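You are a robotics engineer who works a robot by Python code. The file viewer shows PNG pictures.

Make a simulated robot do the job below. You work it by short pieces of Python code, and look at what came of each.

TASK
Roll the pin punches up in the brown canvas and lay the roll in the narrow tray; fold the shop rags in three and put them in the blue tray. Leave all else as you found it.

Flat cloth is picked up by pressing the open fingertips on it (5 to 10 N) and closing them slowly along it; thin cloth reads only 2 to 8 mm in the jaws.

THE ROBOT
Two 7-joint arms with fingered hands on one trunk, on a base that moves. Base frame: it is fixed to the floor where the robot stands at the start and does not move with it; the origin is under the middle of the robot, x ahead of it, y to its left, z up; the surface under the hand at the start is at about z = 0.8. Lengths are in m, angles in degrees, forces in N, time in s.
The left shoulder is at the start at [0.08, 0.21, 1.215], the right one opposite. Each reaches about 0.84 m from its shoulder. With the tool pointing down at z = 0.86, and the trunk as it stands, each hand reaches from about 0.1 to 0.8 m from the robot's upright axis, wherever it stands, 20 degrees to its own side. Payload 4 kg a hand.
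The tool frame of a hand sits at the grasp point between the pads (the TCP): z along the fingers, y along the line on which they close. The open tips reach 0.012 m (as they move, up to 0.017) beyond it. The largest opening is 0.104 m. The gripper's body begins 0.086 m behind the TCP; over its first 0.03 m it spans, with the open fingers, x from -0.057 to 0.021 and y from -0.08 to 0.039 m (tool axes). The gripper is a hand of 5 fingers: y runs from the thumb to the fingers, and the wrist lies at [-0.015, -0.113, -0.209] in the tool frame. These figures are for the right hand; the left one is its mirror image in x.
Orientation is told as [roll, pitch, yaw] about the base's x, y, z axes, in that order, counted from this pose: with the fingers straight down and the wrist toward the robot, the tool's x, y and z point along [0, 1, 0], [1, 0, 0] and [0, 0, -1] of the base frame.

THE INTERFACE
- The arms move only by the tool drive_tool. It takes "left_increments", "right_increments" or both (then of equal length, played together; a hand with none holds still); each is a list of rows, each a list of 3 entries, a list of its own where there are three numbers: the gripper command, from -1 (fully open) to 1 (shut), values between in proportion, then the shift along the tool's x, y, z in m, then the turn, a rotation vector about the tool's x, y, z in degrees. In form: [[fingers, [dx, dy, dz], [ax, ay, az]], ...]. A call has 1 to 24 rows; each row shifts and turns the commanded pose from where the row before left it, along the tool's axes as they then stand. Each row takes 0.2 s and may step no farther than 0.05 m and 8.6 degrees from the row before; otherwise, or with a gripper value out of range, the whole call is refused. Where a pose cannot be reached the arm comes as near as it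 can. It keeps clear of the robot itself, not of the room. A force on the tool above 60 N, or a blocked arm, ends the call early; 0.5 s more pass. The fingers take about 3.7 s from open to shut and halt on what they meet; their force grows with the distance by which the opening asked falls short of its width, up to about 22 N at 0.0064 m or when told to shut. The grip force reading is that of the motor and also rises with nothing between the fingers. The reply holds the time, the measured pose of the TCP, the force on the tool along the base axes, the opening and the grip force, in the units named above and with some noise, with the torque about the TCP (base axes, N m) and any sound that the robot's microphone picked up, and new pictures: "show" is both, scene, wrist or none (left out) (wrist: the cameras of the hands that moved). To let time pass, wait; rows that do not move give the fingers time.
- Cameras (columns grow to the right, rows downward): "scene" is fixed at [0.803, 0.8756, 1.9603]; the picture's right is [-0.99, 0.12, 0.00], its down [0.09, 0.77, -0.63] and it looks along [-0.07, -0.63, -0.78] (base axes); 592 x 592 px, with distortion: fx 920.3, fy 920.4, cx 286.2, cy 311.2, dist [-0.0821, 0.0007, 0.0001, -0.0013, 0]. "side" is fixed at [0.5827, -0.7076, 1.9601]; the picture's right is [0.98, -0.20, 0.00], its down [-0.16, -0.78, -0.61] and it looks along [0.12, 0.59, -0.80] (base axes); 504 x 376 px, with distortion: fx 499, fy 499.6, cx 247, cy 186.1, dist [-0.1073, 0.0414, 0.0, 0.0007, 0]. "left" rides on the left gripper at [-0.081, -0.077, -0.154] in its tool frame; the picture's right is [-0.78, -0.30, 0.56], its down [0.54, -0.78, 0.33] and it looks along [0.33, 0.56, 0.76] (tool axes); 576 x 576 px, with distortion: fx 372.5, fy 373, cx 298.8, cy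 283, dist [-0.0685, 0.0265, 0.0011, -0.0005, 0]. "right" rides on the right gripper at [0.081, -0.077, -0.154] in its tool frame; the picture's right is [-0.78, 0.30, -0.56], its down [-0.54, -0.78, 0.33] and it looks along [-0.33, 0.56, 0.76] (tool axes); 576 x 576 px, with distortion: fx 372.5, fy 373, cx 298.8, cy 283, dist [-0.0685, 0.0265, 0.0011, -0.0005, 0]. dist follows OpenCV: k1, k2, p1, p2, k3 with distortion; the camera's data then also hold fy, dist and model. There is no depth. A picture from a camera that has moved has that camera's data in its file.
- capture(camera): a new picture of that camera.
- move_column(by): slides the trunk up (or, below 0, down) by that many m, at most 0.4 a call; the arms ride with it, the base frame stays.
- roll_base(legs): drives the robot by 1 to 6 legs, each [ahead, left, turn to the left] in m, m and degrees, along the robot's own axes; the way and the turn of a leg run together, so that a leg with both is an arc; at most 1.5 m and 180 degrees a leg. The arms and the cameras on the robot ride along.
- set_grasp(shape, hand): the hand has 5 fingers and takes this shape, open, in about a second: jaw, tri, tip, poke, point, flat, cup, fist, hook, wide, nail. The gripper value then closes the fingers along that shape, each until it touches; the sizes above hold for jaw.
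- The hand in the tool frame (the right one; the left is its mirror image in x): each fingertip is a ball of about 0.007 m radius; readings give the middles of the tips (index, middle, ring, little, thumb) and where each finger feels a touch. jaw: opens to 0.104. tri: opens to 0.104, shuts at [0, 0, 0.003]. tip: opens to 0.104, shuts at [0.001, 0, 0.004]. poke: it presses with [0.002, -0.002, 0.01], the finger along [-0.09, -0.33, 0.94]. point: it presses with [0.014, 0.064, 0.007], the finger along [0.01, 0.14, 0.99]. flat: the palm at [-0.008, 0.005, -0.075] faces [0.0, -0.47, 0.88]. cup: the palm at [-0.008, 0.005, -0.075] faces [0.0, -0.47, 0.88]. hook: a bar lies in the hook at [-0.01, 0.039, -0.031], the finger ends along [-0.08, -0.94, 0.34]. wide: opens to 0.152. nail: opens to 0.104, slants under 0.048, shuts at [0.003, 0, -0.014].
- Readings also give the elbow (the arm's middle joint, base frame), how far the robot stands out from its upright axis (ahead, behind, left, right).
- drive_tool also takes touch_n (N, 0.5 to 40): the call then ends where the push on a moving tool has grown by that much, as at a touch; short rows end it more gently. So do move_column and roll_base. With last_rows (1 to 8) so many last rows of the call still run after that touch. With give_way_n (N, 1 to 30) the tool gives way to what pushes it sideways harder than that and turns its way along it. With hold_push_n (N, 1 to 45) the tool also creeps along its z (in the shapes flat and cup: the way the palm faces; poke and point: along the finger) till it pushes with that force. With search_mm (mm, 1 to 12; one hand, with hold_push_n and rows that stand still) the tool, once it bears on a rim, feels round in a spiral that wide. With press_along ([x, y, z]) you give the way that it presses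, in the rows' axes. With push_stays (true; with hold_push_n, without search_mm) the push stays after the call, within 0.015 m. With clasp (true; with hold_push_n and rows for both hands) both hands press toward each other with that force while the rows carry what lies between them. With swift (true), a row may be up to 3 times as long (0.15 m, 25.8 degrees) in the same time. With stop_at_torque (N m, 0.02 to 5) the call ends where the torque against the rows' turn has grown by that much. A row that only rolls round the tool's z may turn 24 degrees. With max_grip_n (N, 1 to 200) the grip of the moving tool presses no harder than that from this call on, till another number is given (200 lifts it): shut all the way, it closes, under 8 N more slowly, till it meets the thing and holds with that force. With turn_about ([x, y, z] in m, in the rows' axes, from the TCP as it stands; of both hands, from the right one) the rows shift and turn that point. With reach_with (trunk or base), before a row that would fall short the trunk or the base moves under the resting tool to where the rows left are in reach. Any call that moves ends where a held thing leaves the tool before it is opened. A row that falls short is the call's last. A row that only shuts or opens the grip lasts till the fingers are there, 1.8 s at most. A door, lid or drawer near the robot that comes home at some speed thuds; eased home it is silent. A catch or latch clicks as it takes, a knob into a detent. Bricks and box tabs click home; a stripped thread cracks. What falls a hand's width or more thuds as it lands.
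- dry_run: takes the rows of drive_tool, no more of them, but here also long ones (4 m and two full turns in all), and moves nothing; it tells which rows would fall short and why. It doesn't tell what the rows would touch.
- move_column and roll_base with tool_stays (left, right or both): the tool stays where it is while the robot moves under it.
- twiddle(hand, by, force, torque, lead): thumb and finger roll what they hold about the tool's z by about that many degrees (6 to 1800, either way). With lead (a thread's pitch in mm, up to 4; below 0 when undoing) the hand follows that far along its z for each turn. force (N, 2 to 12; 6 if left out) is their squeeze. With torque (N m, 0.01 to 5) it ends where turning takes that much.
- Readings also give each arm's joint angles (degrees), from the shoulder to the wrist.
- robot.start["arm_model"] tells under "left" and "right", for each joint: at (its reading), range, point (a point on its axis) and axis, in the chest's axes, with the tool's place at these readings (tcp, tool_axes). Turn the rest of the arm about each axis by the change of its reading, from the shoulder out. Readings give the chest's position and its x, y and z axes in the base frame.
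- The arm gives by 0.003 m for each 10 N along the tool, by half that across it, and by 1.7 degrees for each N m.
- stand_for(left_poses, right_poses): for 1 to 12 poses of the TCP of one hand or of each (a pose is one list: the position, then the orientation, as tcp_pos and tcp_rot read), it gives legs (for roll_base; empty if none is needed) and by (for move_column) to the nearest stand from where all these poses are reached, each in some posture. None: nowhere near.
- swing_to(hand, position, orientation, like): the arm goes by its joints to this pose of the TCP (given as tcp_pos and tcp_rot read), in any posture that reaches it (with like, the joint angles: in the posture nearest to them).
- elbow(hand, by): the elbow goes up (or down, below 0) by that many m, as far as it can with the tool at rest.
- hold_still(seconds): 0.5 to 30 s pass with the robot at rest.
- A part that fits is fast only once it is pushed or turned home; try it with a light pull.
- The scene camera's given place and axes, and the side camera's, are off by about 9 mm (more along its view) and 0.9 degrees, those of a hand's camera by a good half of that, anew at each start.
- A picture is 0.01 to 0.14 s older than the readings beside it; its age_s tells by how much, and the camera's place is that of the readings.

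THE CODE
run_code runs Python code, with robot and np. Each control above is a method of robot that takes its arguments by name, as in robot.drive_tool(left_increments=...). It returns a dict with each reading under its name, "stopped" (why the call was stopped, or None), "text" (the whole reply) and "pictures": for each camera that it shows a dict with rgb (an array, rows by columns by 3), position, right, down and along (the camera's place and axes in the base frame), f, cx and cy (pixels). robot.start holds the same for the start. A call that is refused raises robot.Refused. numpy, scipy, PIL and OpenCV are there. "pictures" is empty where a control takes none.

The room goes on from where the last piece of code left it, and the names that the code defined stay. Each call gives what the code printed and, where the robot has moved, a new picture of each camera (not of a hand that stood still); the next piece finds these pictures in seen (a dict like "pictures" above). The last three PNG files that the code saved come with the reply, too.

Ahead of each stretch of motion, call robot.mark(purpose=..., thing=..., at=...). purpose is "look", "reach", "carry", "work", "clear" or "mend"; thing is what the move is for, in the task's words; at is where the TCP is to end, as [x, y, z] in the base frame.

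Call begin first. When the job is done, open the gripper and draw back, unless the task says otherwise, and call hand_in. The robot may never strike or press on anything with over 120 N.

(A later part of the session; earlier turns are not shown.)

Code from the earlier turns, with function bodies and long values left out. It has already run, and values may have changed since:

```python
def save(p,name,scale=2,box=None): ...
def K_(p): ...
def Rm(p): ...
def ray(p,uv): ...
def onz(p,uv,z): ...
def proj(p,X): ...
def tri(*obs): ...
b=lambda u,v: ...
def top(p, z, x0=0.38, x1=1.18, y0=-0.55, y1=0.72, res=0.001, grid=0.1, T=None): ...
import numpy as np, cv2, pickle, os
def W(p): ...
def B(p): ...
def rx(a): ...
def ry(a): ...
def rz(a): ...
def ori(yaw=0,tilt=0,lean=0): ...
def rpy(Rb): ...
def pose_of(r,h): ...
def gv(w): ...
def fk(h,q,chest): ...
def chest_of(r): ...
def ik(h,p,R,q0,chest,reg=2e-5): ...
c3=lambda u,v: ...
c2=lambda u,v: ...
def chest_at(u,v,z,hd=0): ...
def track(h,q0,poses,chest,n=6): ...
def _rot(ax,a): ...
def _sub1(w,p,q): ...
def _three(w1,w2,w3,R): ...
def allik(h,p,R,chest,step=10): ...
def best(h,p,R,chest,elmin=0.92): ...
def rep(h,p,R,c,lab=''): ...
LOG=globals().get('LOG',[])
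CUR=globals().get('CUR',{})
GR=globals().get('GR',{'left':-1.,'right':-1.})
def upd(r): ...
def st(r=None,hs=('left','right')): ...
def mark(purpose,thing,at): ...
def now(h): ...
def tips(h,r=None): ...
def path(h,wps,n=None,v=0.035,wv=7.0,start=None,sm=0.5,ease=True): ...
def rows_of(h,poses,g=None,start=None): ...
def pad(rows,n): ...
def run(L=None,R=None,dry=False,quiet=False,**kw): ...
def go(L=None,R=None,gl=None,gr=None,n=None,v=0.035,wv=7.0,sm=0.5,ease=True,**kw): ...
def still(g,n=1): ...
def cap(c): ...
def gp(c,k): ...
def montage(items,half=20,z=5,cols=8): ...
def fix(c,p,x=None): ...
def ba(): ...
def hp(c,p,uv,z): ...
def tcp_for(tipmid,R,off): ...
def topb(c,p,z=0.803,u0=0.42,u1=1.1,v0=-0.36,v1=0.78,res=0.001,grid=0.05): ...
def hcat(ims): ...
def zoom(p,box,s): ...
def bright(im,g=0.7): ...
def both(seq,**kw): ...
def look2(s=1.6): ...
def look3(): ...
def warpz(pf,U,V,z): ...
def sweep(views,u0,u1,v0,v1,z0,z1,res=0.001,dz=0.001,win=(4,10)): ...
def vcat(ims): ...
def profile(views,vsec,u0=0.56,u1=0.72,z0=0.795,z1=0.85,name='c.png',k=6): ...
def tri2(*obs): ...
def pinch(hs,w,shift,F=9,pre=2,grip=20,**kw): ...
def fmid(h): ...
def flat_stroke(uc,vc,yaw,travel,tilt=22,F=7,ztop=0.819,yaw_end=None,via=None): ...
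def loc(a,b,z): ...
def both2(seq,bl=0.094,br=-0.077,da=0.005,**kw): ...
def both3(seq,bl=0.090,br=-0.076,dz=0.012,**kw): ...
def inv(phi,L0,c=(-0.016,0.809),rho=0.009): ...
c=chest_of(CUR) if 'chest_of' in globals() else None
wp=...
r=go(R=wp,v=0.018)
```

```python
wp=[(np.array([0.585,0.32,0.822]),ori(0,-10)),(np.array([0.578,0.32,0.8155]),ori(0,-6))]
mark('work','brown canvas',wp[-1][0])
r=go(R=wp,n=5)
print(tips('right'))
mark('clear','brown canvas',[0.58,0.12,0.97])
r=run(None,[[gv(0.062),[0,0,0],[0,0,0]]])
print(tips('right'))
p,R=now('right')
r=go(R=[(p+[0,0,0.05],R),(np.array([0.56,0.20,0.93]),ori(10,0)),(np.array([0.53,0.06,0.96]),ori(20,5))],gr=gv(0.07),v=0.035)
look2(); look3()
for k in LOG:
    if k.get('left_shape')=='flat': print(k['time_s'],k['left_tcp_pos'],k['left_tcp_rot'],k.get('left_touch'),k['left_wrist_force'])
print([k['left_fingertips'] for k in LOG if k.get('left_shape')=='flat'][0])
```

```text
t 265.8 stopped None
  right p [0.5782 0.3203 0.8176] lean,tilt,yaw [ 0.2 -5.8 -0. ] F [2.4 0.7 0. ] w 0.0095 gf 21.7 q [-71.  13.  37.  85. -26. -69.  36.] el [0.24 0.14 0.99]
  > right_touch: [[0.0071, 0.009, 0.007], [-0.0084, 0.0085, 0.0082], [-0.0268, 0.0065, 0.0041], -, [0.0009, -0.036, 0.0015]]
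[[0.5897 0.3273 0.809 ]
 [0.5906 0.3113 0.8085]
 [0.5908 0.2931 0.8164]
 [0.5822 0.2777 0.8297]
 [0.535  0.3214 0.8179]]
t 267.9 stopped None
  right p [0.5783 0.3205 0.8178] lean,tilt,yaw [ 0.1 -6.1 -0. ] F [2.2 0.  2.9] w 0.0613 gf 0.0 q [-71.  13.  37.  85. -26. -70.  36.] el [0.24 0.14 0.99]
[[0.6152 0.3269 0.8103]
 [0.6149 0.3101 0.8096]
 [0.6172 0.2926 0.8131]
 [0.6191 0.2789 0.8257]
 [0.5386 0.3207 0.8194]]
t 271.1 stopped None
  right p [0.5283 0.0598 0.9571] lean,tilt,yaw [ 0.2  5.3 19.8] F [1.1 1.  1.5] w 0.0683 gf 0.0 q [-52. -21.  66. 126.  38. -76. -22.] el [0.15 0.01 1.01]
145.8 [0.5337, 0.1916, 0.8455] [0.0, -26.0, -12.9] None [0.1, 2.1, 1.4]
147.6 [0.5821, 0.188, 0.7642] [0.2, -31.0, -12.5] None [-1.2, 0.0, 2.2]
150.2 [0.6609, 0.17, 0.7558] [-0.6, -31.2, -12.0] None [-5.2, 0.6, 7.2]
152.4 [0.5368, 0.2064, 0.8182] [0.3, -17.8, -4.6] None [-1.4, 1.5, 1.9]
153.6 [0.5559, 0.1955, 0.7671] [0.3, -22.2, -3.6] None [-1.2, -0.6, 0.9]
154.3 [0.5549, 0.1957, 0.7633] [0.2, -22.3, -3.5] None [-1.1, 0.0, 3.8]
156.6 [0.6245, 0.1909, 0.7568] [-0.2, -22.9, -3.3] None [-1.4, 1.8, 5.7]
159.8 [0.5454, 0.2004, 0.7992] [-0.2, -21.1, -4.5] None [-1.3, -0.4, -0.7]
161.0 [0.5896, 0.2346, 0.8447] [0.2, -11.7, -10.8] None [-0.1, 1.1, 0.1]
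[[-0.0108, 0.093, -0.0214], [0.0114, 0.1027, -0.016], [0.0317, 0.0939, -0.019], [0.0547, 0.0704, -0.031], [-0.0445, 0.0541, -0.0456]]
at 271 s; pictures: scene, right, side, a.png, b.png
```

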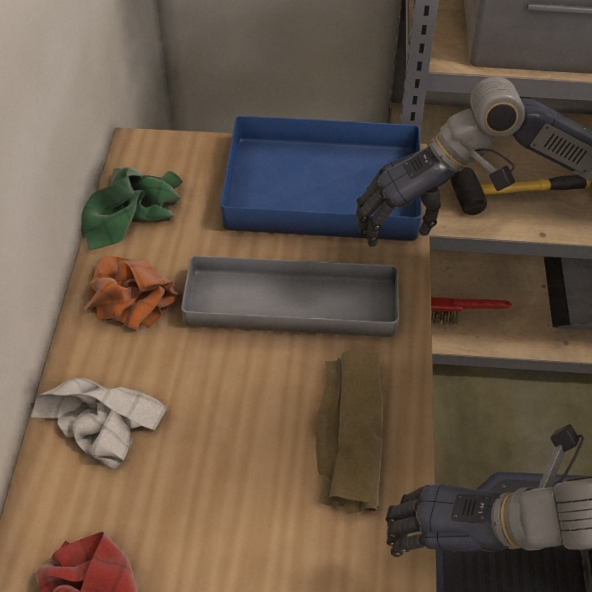

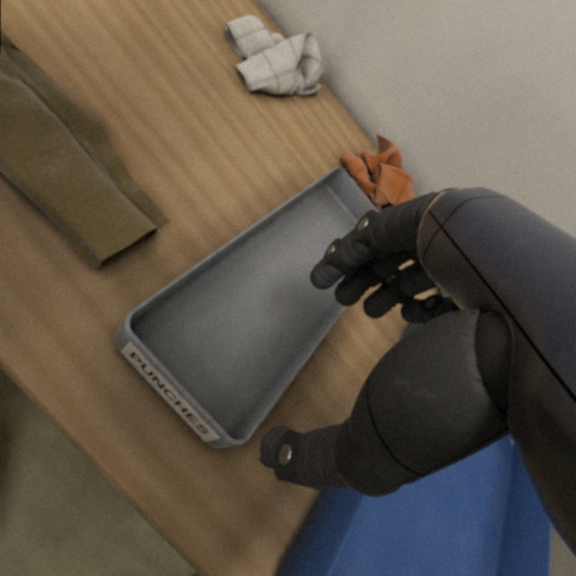

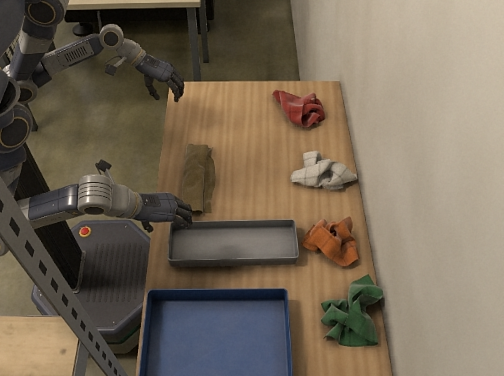

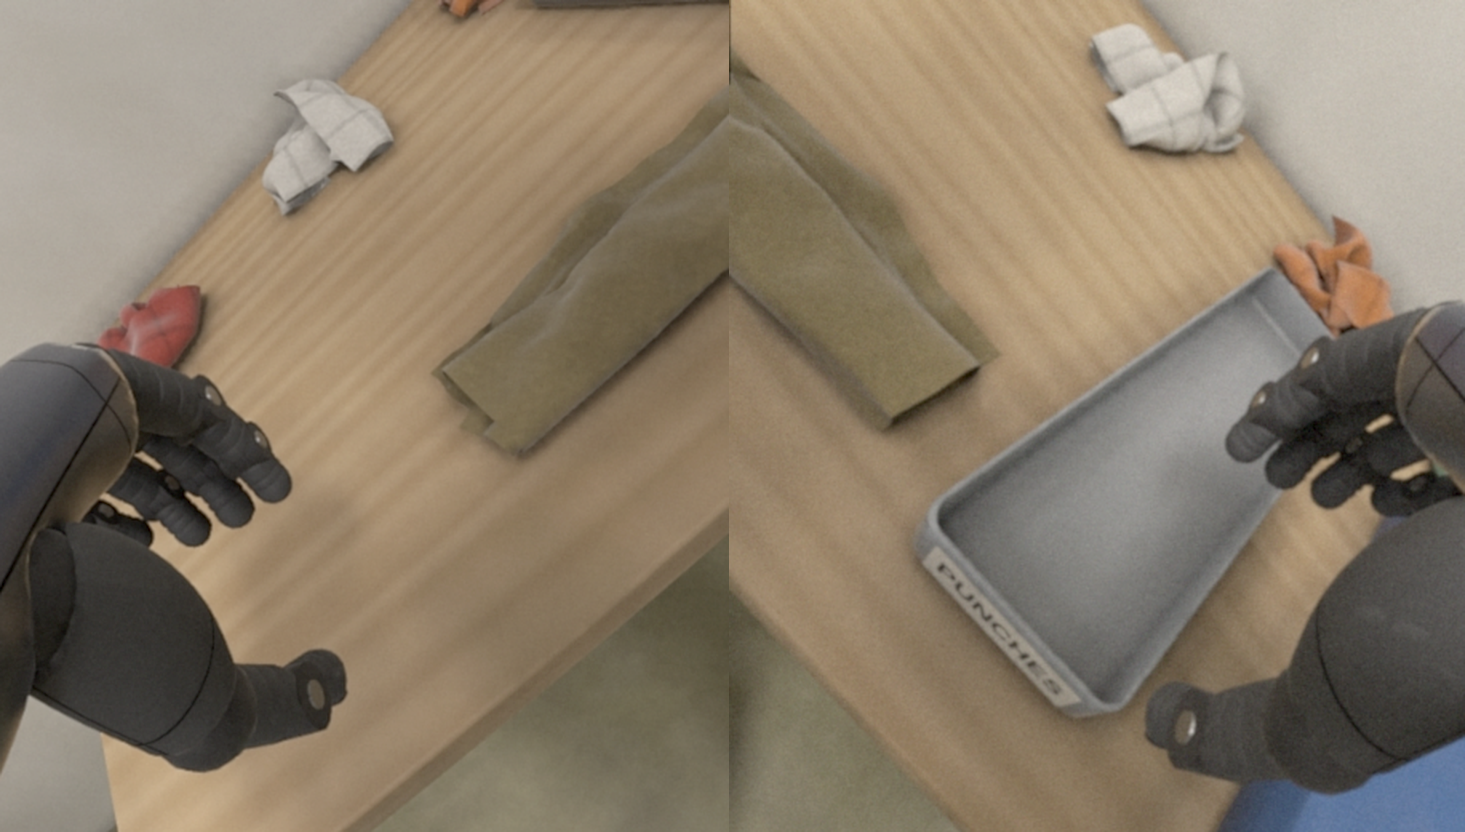

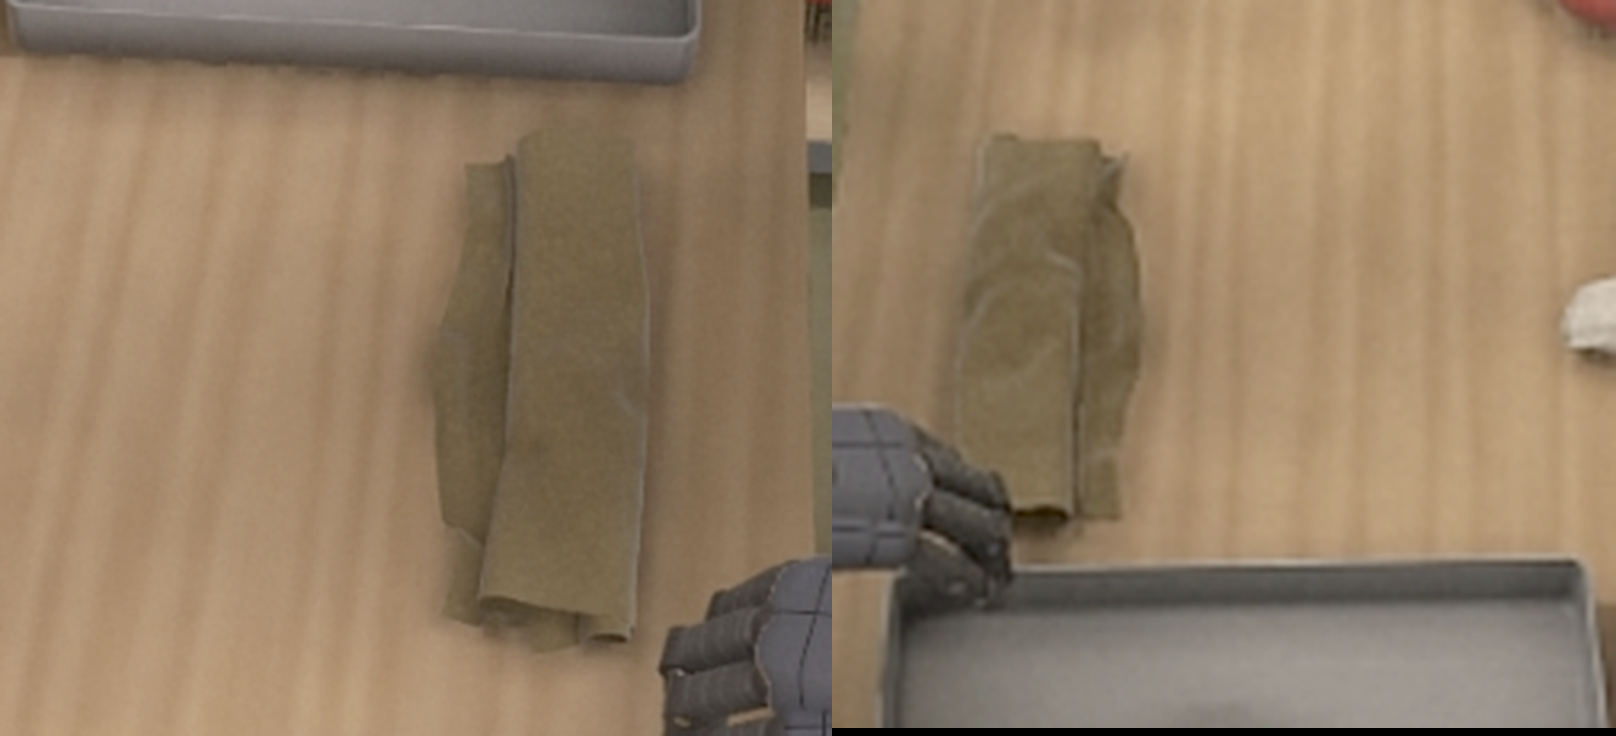

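```python
V=[(c,cap(c)) for c in ('scene','side','right','left')];D=dict(V)
hcat([bright(topb(c,D[c],0.808,0.49,0.68,0.15,0.49,0.0005,0.02)) for c in ('scene','side')]).save('a.png')
hcat([bright(zoom(D['left'],(370,80,576,320),4)),bright(zoom(D['right'],(0,20,206,280),3.7))]).save('b.png')
profile(V,[0.25,0.31,0.37],u0=0.50,u1=0.66)
```

```text
at 271 s; pictures: a.png, b.png, c.png
```

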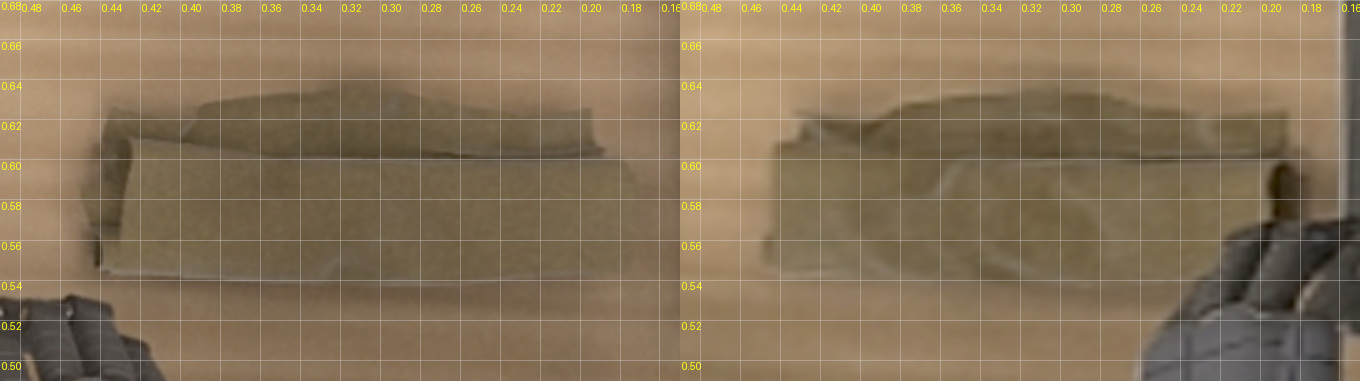

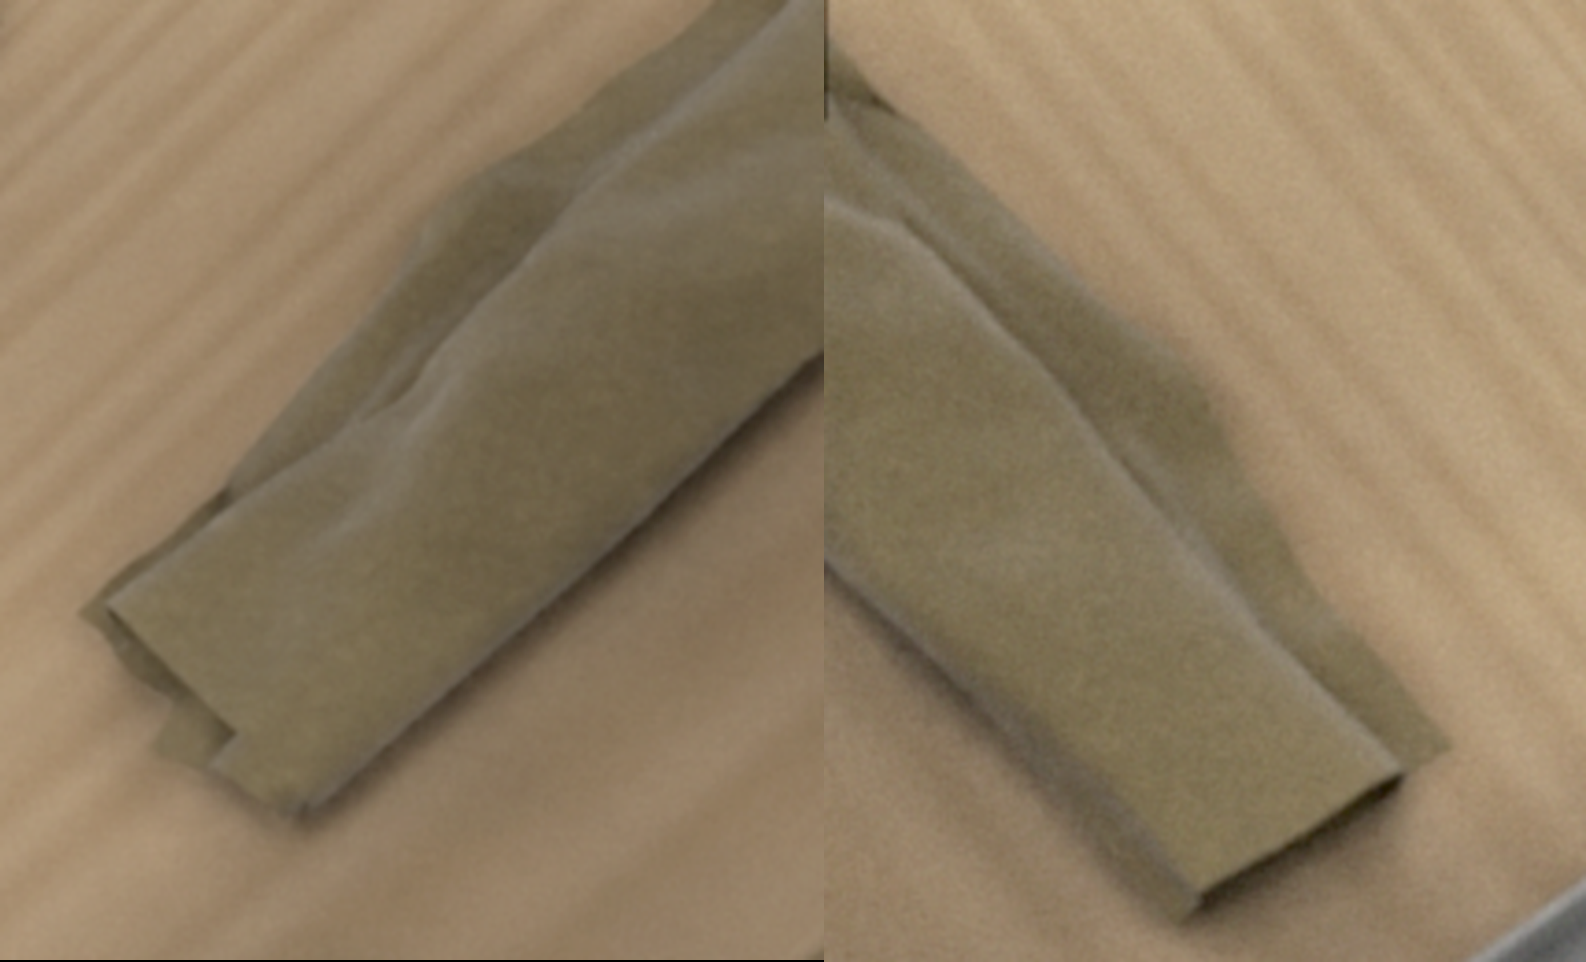

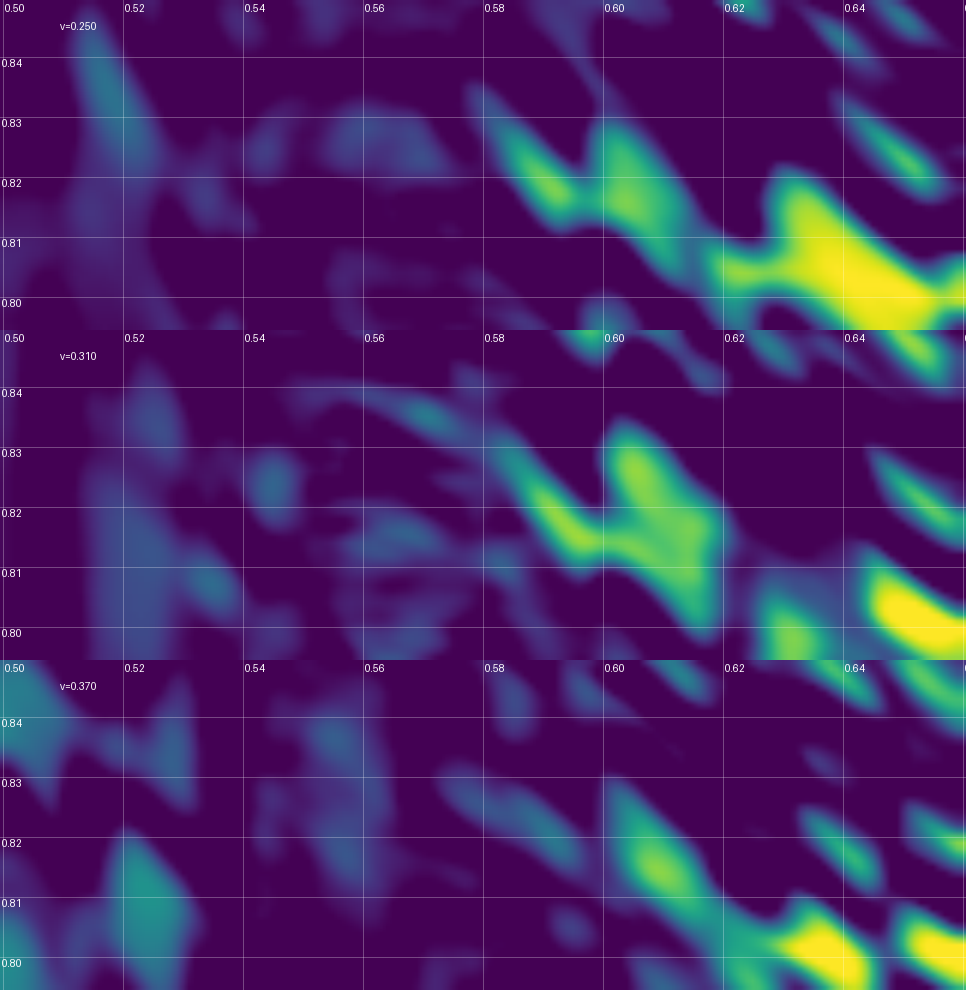

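```python
mark('work','brown canvas',[0.50,0.33,0.80])
r=upd(robot.set_grasp(shape='flat',hand='left')); GR['left']=-1
RF=ori(0,15); off=np.array(CUR['left_fingertips'])[:3].mean(0); print(off)
p0=tcp_for([0.575,0.322,0.8305],RF,off); print(p0)
via=[(np.array([0.485,0.42,0.86]),ori(-6,13))]
r=go(L=via+[(p0+[0,0,0.022],RF),(p0,RF),(p0+[0.08,0,-0.008],RF)],dry=True)
```

```text
[ 0.0106  0.095  -0.0184]
[0.488  0.3114 0.7882]
DRY: every row is in reach
left fingertips at the last pose, as now bent (base frame): [[0.697, 0.177, 0.825], [0.709, 0.197, 0.819], [0.705, 0.219, 0.824], [0.685, 0.245, 0.829], [0.648, 0.151, 0.84]]
at 272 s; pictures: scene, left, side
```

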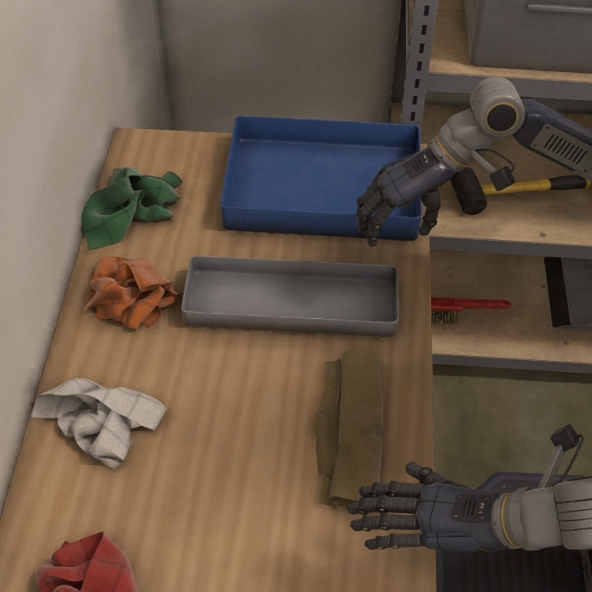

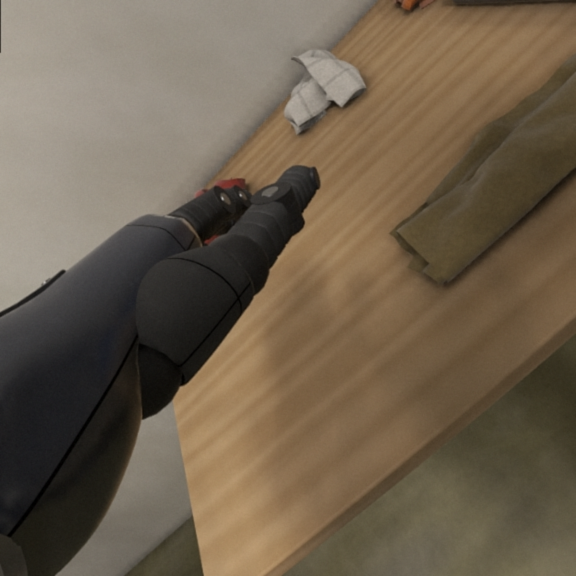

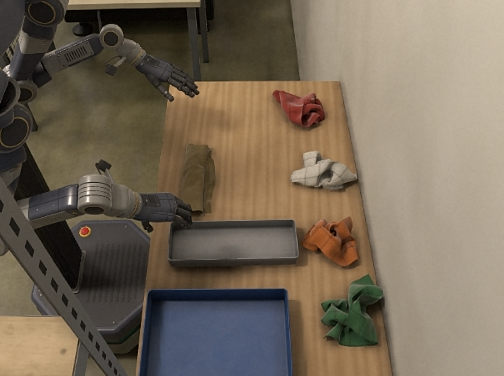

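```python
flat_stroke(0.574,0.322,0,0.08,tilt=15,F=6,ztop=0.823,via=via)
look3()
bright(zoom(cap('right'),(0,0,260,300),3.5)).save('a.png')
```

```text
t 277.1 stopped None
  left p [0.4867 0.3104 0.7839] lean,tilt,yaw [ 0.  15.1 -0.1] F [-1.4  2.2  1. ] w 0.0 gf 0.1 q [ 24. -34. -47.  92. -72. -29.  60.] el [0.06 0.45 1.04]
[0.8333 0.8309 0.8323]
t 279.6 stopped None
  left p [0.5619 0.3106 0.7613] lean,tilt,yaw [ 0.  15.1  0.3] F [-3.  -0.6  3. ] w 0.0 gf 0.0 q [ 36. -17. -62.  81. -61. -34.  59.] el [0.14 0.47 1.  ]
[0.8107 0.8083 0.8097]
at 280 s; pictures: scene, left, side, b.png, a.png
```

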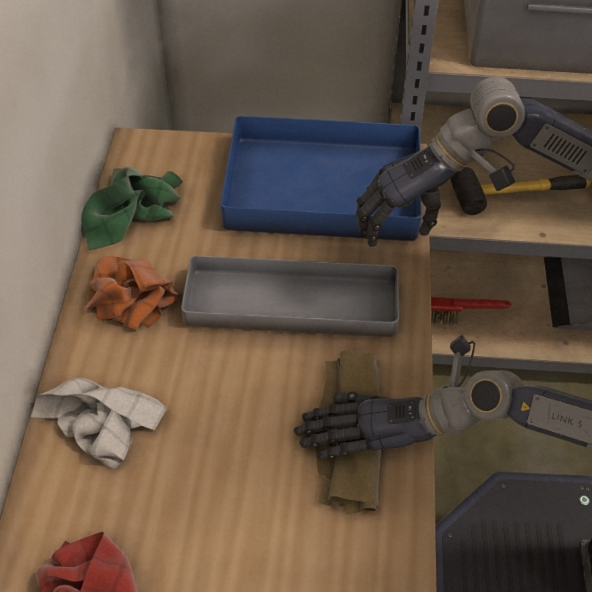

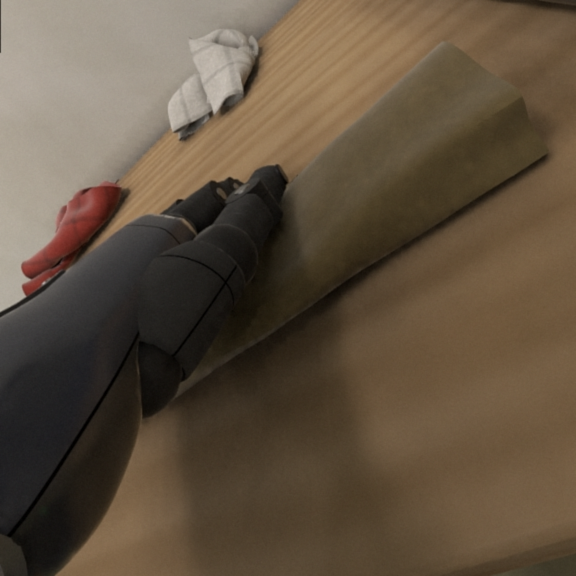

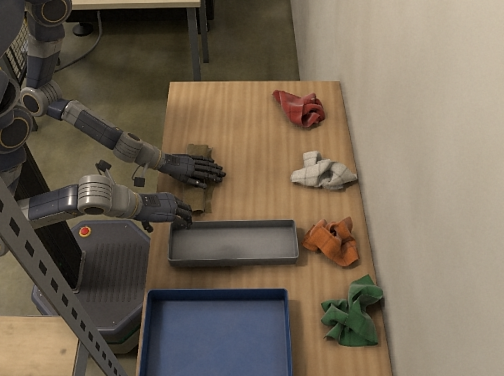

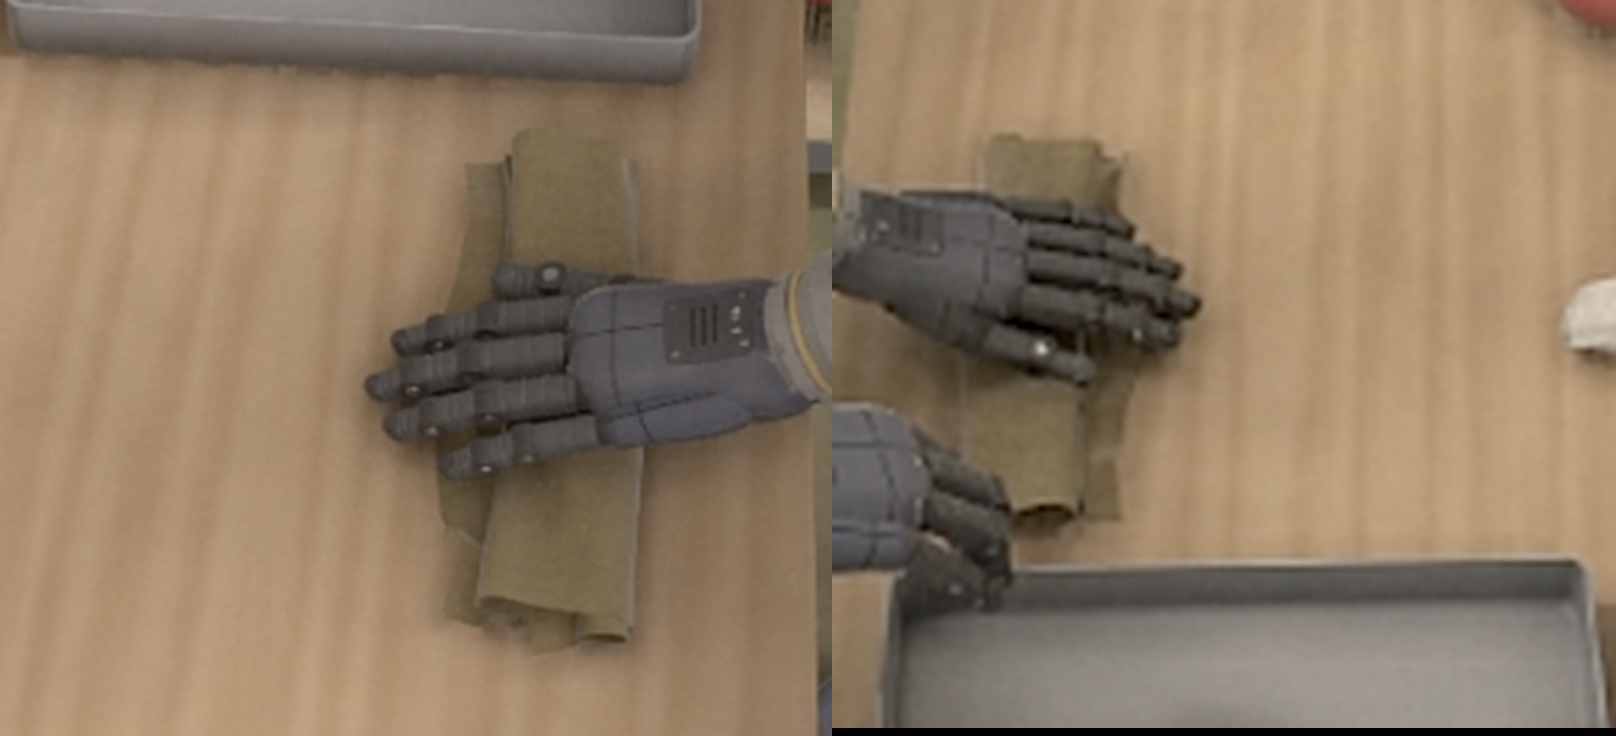

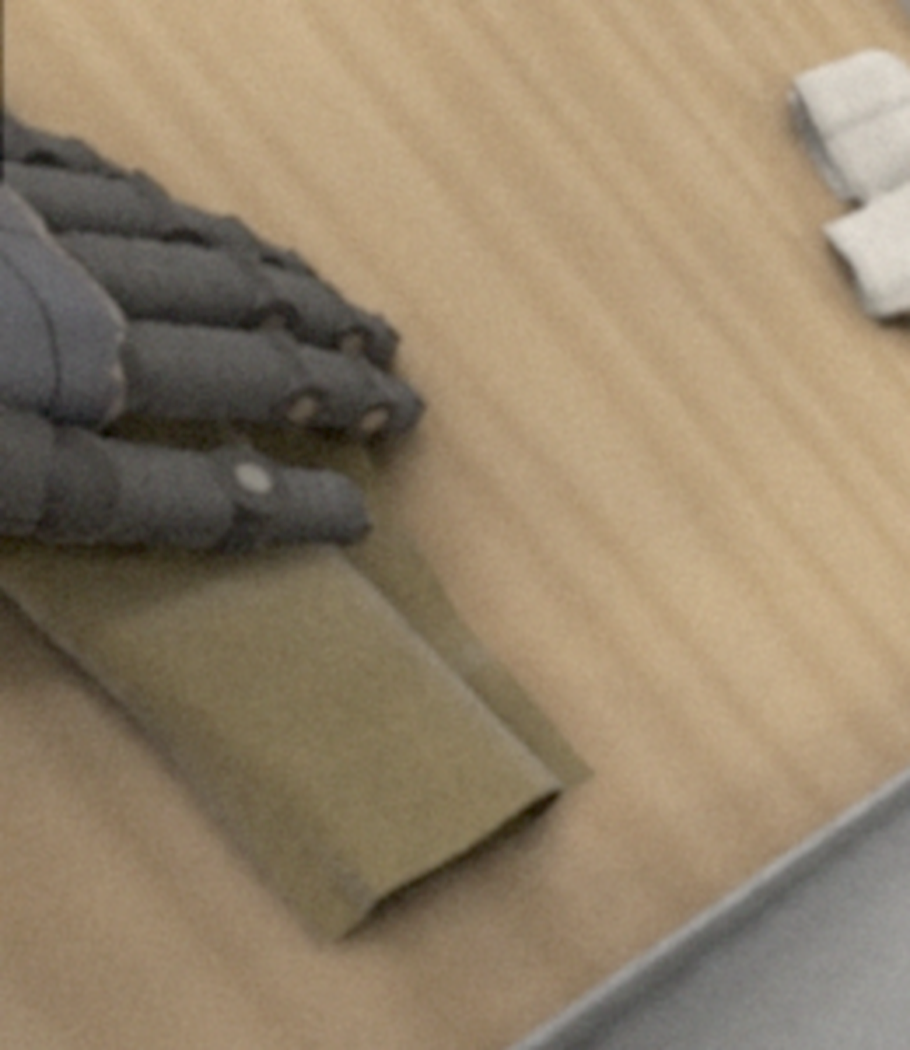

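```python
print(CUR['left_fingertips'])
off=np.array(CUR['left_fingertips'])[:3].mean(0); RF=ori(0,18)
p0=tcp_for([0.574,0.322,0.8265],RF,off); p,R=now('left')
mark('mend','brown canvas',p0)
r=go(L=[(p+[0,0,0.03],R),(p0+[0.005,0,0.022],RF),(p0,RF)],v=0.022); print(tips('left'))
r=run(still(-1,4),None,hold_push_n=8); print(tips('left'))
look3()
```

```text
[[-0.012, 0.097, -0.025], [0.011, 0.1069, -0.0198], [0.0341, 0.0974, -0.0239], [0.0548, 0.0762, -0.0376], [-0.0398, 0.0567, -0.048]]
t 282.0 stopped None
  left p [0.4851 0.312  0.7741] lean,tilt,yaw [ 0.1 17.8 -0.2] F [-1.5 -2.2 -0.4] w 0.0 gf 0.0 q [ 22. -33. -45.  89. -83. -27.  72.] el [0.06 0.46 1.04]
[[0.5697 0.2997 0.8275]
 [0.5808 0.3227 0.8256]
 [0.5706 0.3458 0.8267]
 [0.5463 0.3665 0.8333]
 [0.5246 0.271  0.8367]]
t 283.3 stopped None
  left p [0.4848 0.3123 0.7672] lean,tilt,yaw [ 0.1 18.7 -0.2] F [-3.1 -2.2  5.5] w 0.0 gf 0.1 q [ 20. -32. -44.  87. -87. -28.  78.] el [0.06 0.46 1.04]
[[0.5683 0.2997 0.8231]
 [0.5799 0.3226 0.8233]
 [0.5697 0.3443 0.8227]
 [0.5451 0.3668 0.8273]
 [0.5233 0.2713 0.8305]]
at 284 s; pictures: scene, left, side, b.png
```

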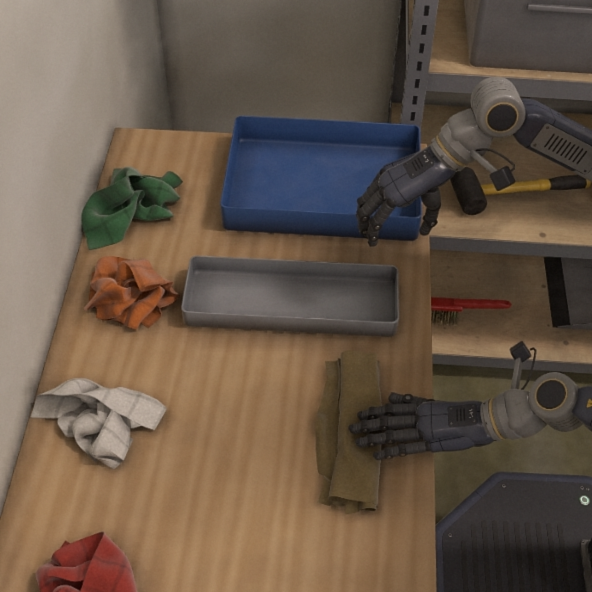

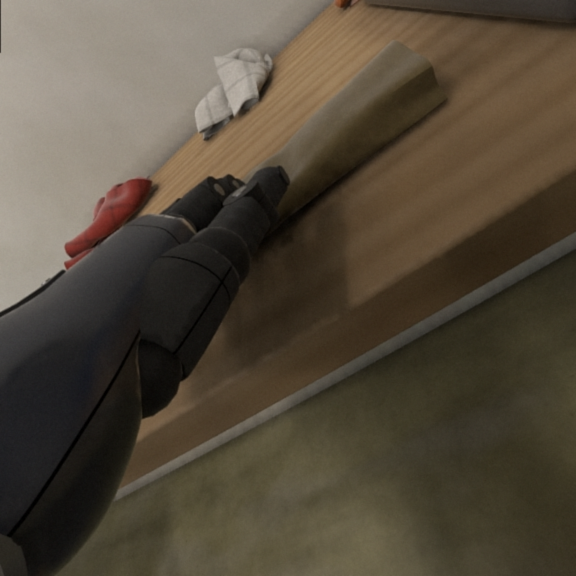

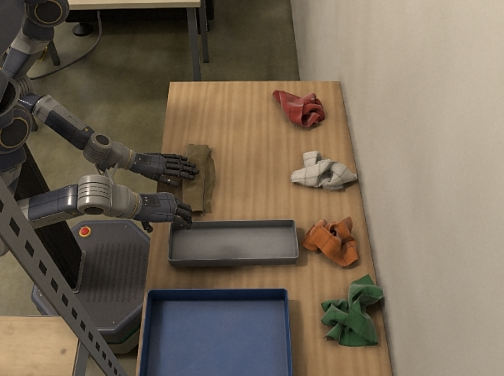

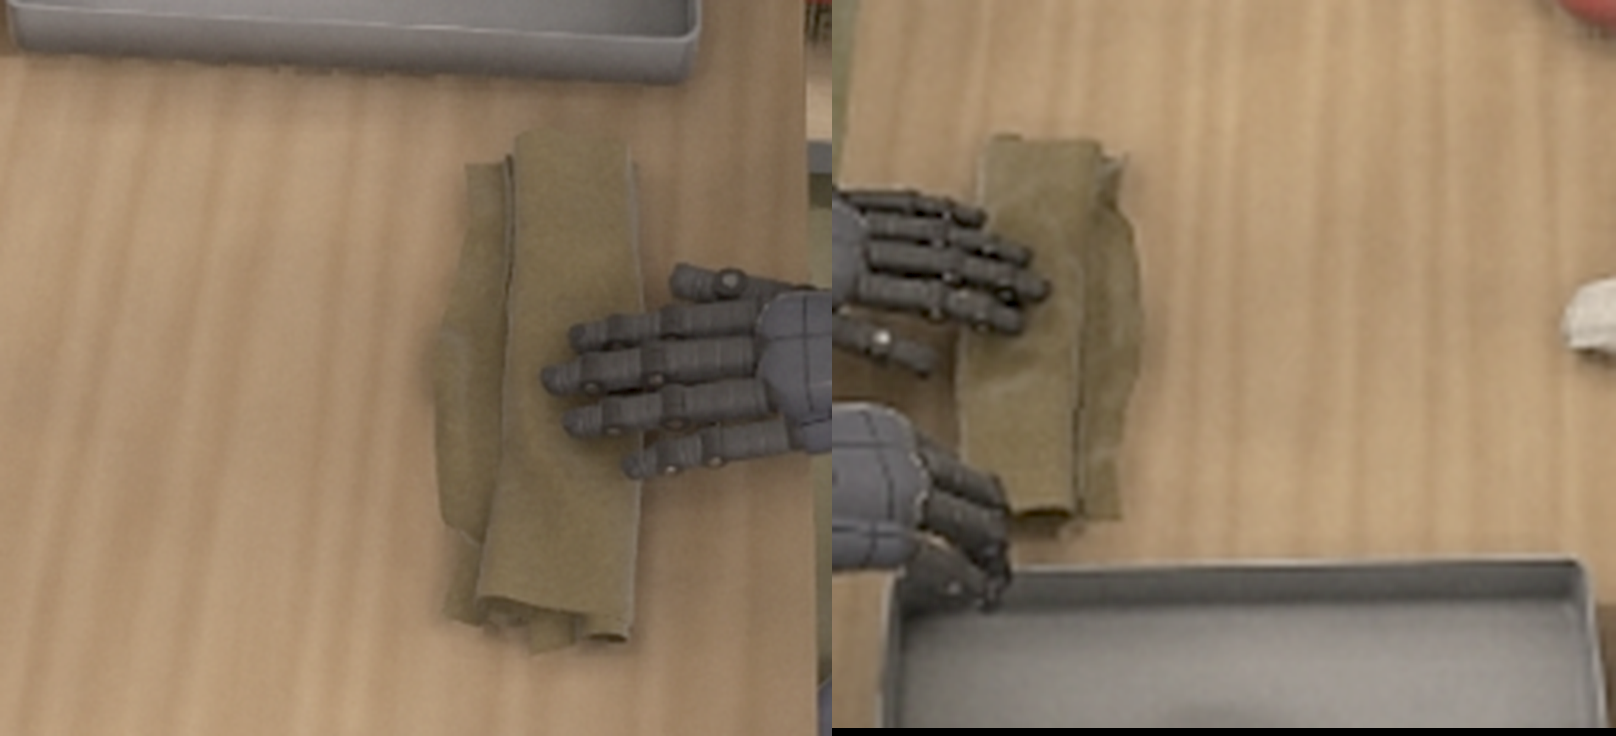

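```python
p,R=now('left'); RE=ori(0,21); e=tcp_for(p+R@off+[0.08,0,0],RE,off)
mark('work','brown canvas',e)
r=run(rows_of('left',path('left',[(e,RE)],v=0.009)),None,hold_push_n=7); print(tips('left'))
look3()
bright(zoom(cap('right'),(0,0,260,300),3.5)).save('a.png')
```

```text
t 286.8 stopped None
  left p [0.5653 0.3122 0.7567] lean,tilt,yaw [-0.1 20.2 -0.1] F [-1.6  1.7  4.6] w 0.0961 gf 0.0 q [ 31. -17. -58.  78. -75. -30.  74.] el [0.14 0.47 1.  ]
[[0.647  0.3012 0.8122]
 [0.6587 0.3219 0.8116]
 [0.6483 0.3439 0.8109]
 [0.6239 0.367  0.8182]
 [0.6021 0.2715 0.8211]]
at 287 s; pictures: scene, left, side, b.png, a.png
```

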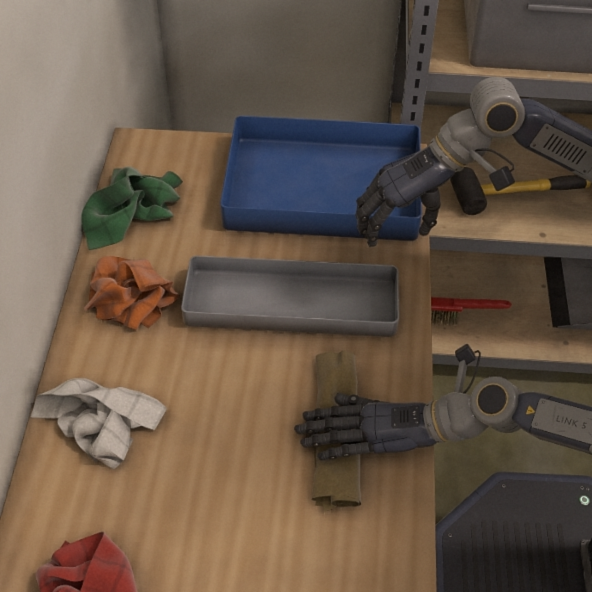

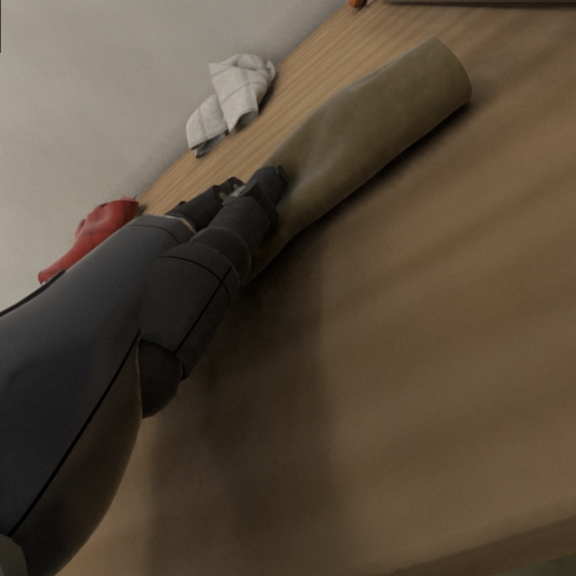

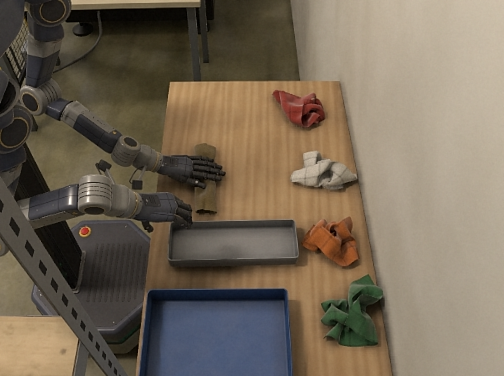

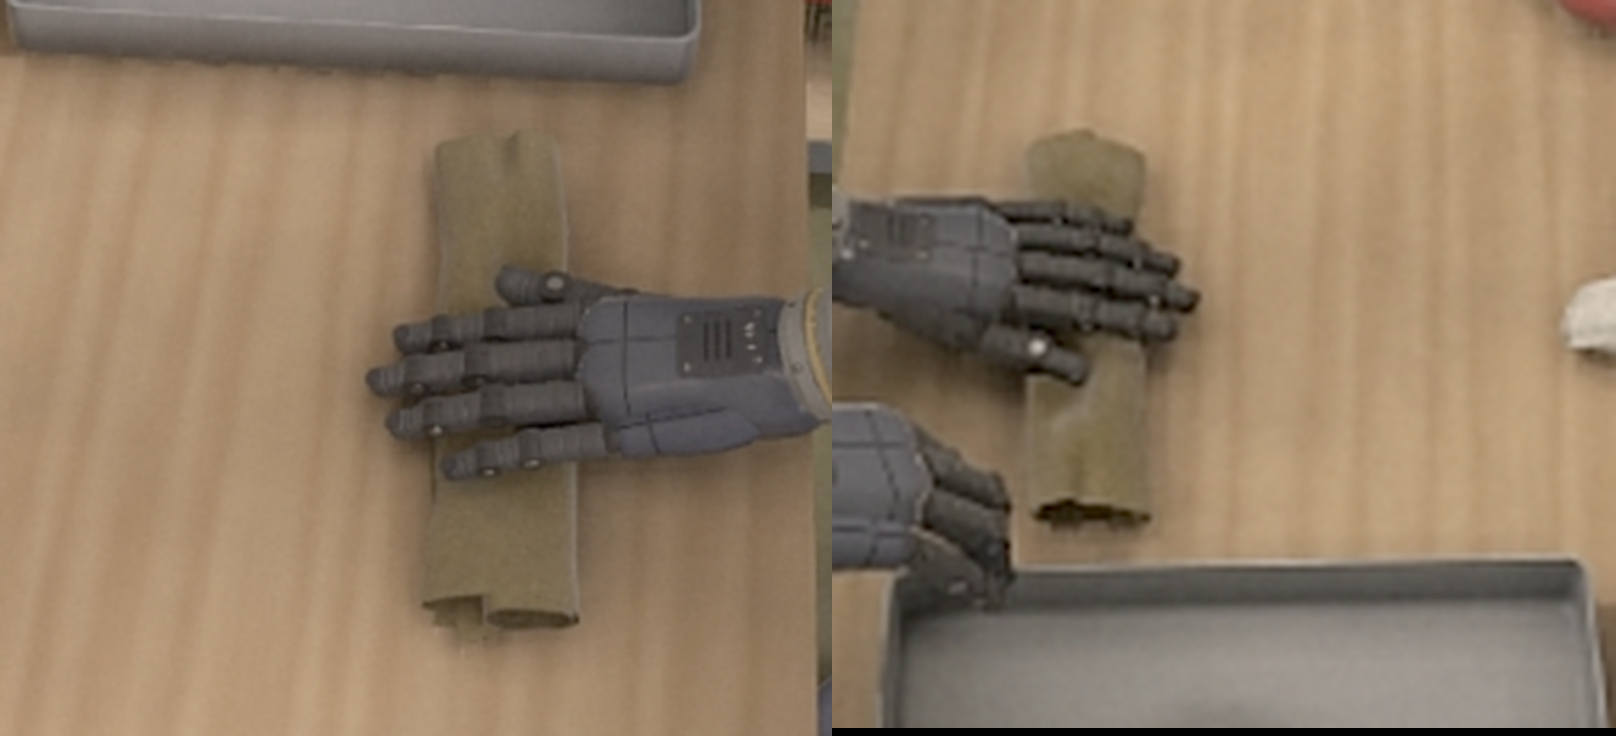

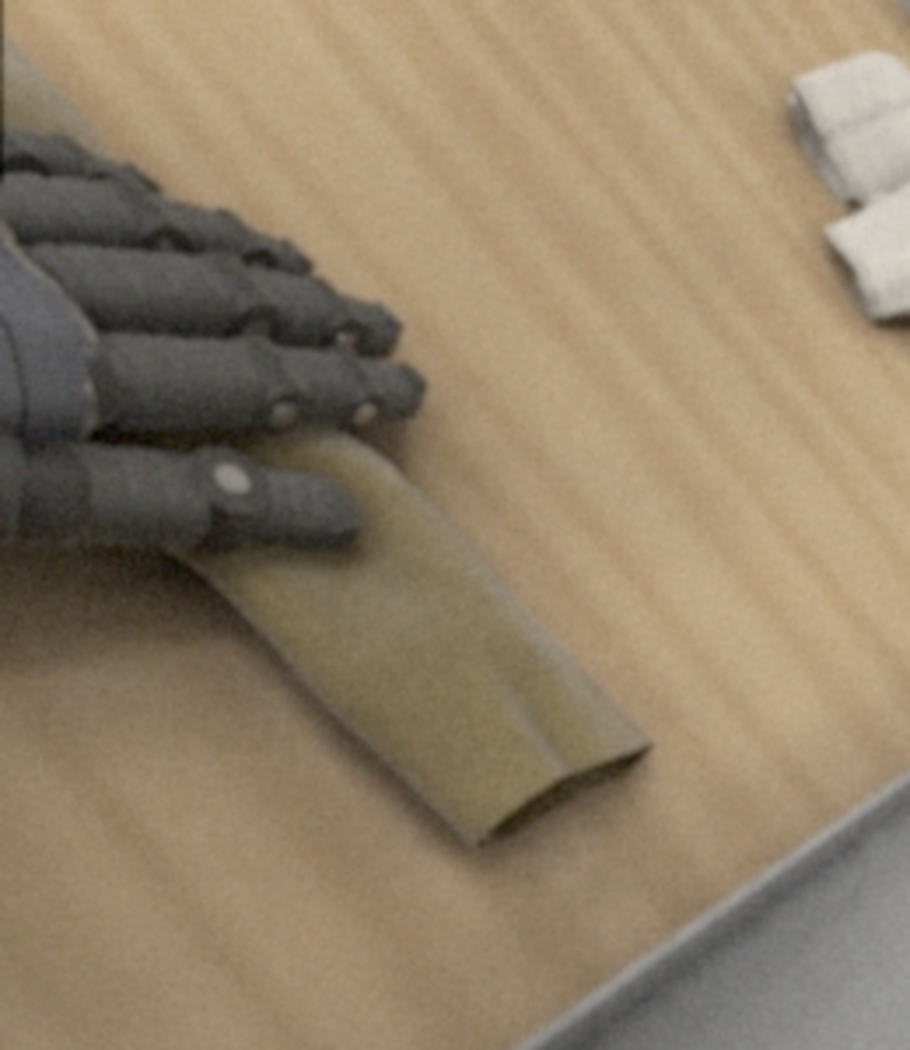

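```python
p,R=now('left'); pr,Rr=now('right')
mark('reach','punch roll',[0.60,0.318,0.885])
Lw=[(p+[0,0,0.05],R),(np.array([0.52,0.44,0.88]),ori(-5,15)),(np.array([0.50,0.55,0.93]),ori(-12,10)),(np.array([0.50,0.57,0.935]),ori(-12,10))]
Rw=[(pr+[0,0.005,0],Rr),(np.array([0.55,0.12,0.95]),ori(15,4)),(np.array([0.59,0.26,0.915]),ori(4,0)),(np.array([0.60,0.318,0.885]),ori(0,0))]
r=go(L=Lw,R=Rw,gr=gv(0.085),v=0.035)
V=[(c,cap(c)) for c in ('scene','side','right','left')];D=dict(V)
hcat([bright(topb(c,D[c],0.812,0.52,0.70,0.15,0.49,0.0005,0.02)) for c in ('scene','right')]).save('a.png')
hcat([bright(zoom(D['left'],(330,40,576,320),3.2)),bright(zoom(D['side'],(160,130,250,230),9))]).save('b.png')
profile([V[0],V[2],V[3]],[0.33,0.37],u0=0.53,u1=0.69)
```

```text
t 290.4 stopped None
  left p [0.499  0.5707 0.9337] lean,tilt,yaw [ -0.1   9.8 -11.9] F [-0.3 -0.3 -0.8] w 0.0 gf 0.0 q [-15. -26.  40. 127.  41. -64. -32.] el [0.08 0.53 1.02]
  right p [0.6006 0.3181 0.8836] lean,tilt,yaw [-0.5 -0.2 -0.1] F [ 2.3 -0.2  0.6] w 0.0826 gf 0.0 q [-72.  17.  39.  93. -30. -74.  31.] el [0.24 0.16 0.99]
at 290 s; pictures: scene, right, left, side, a.png, b.png, c.png
```

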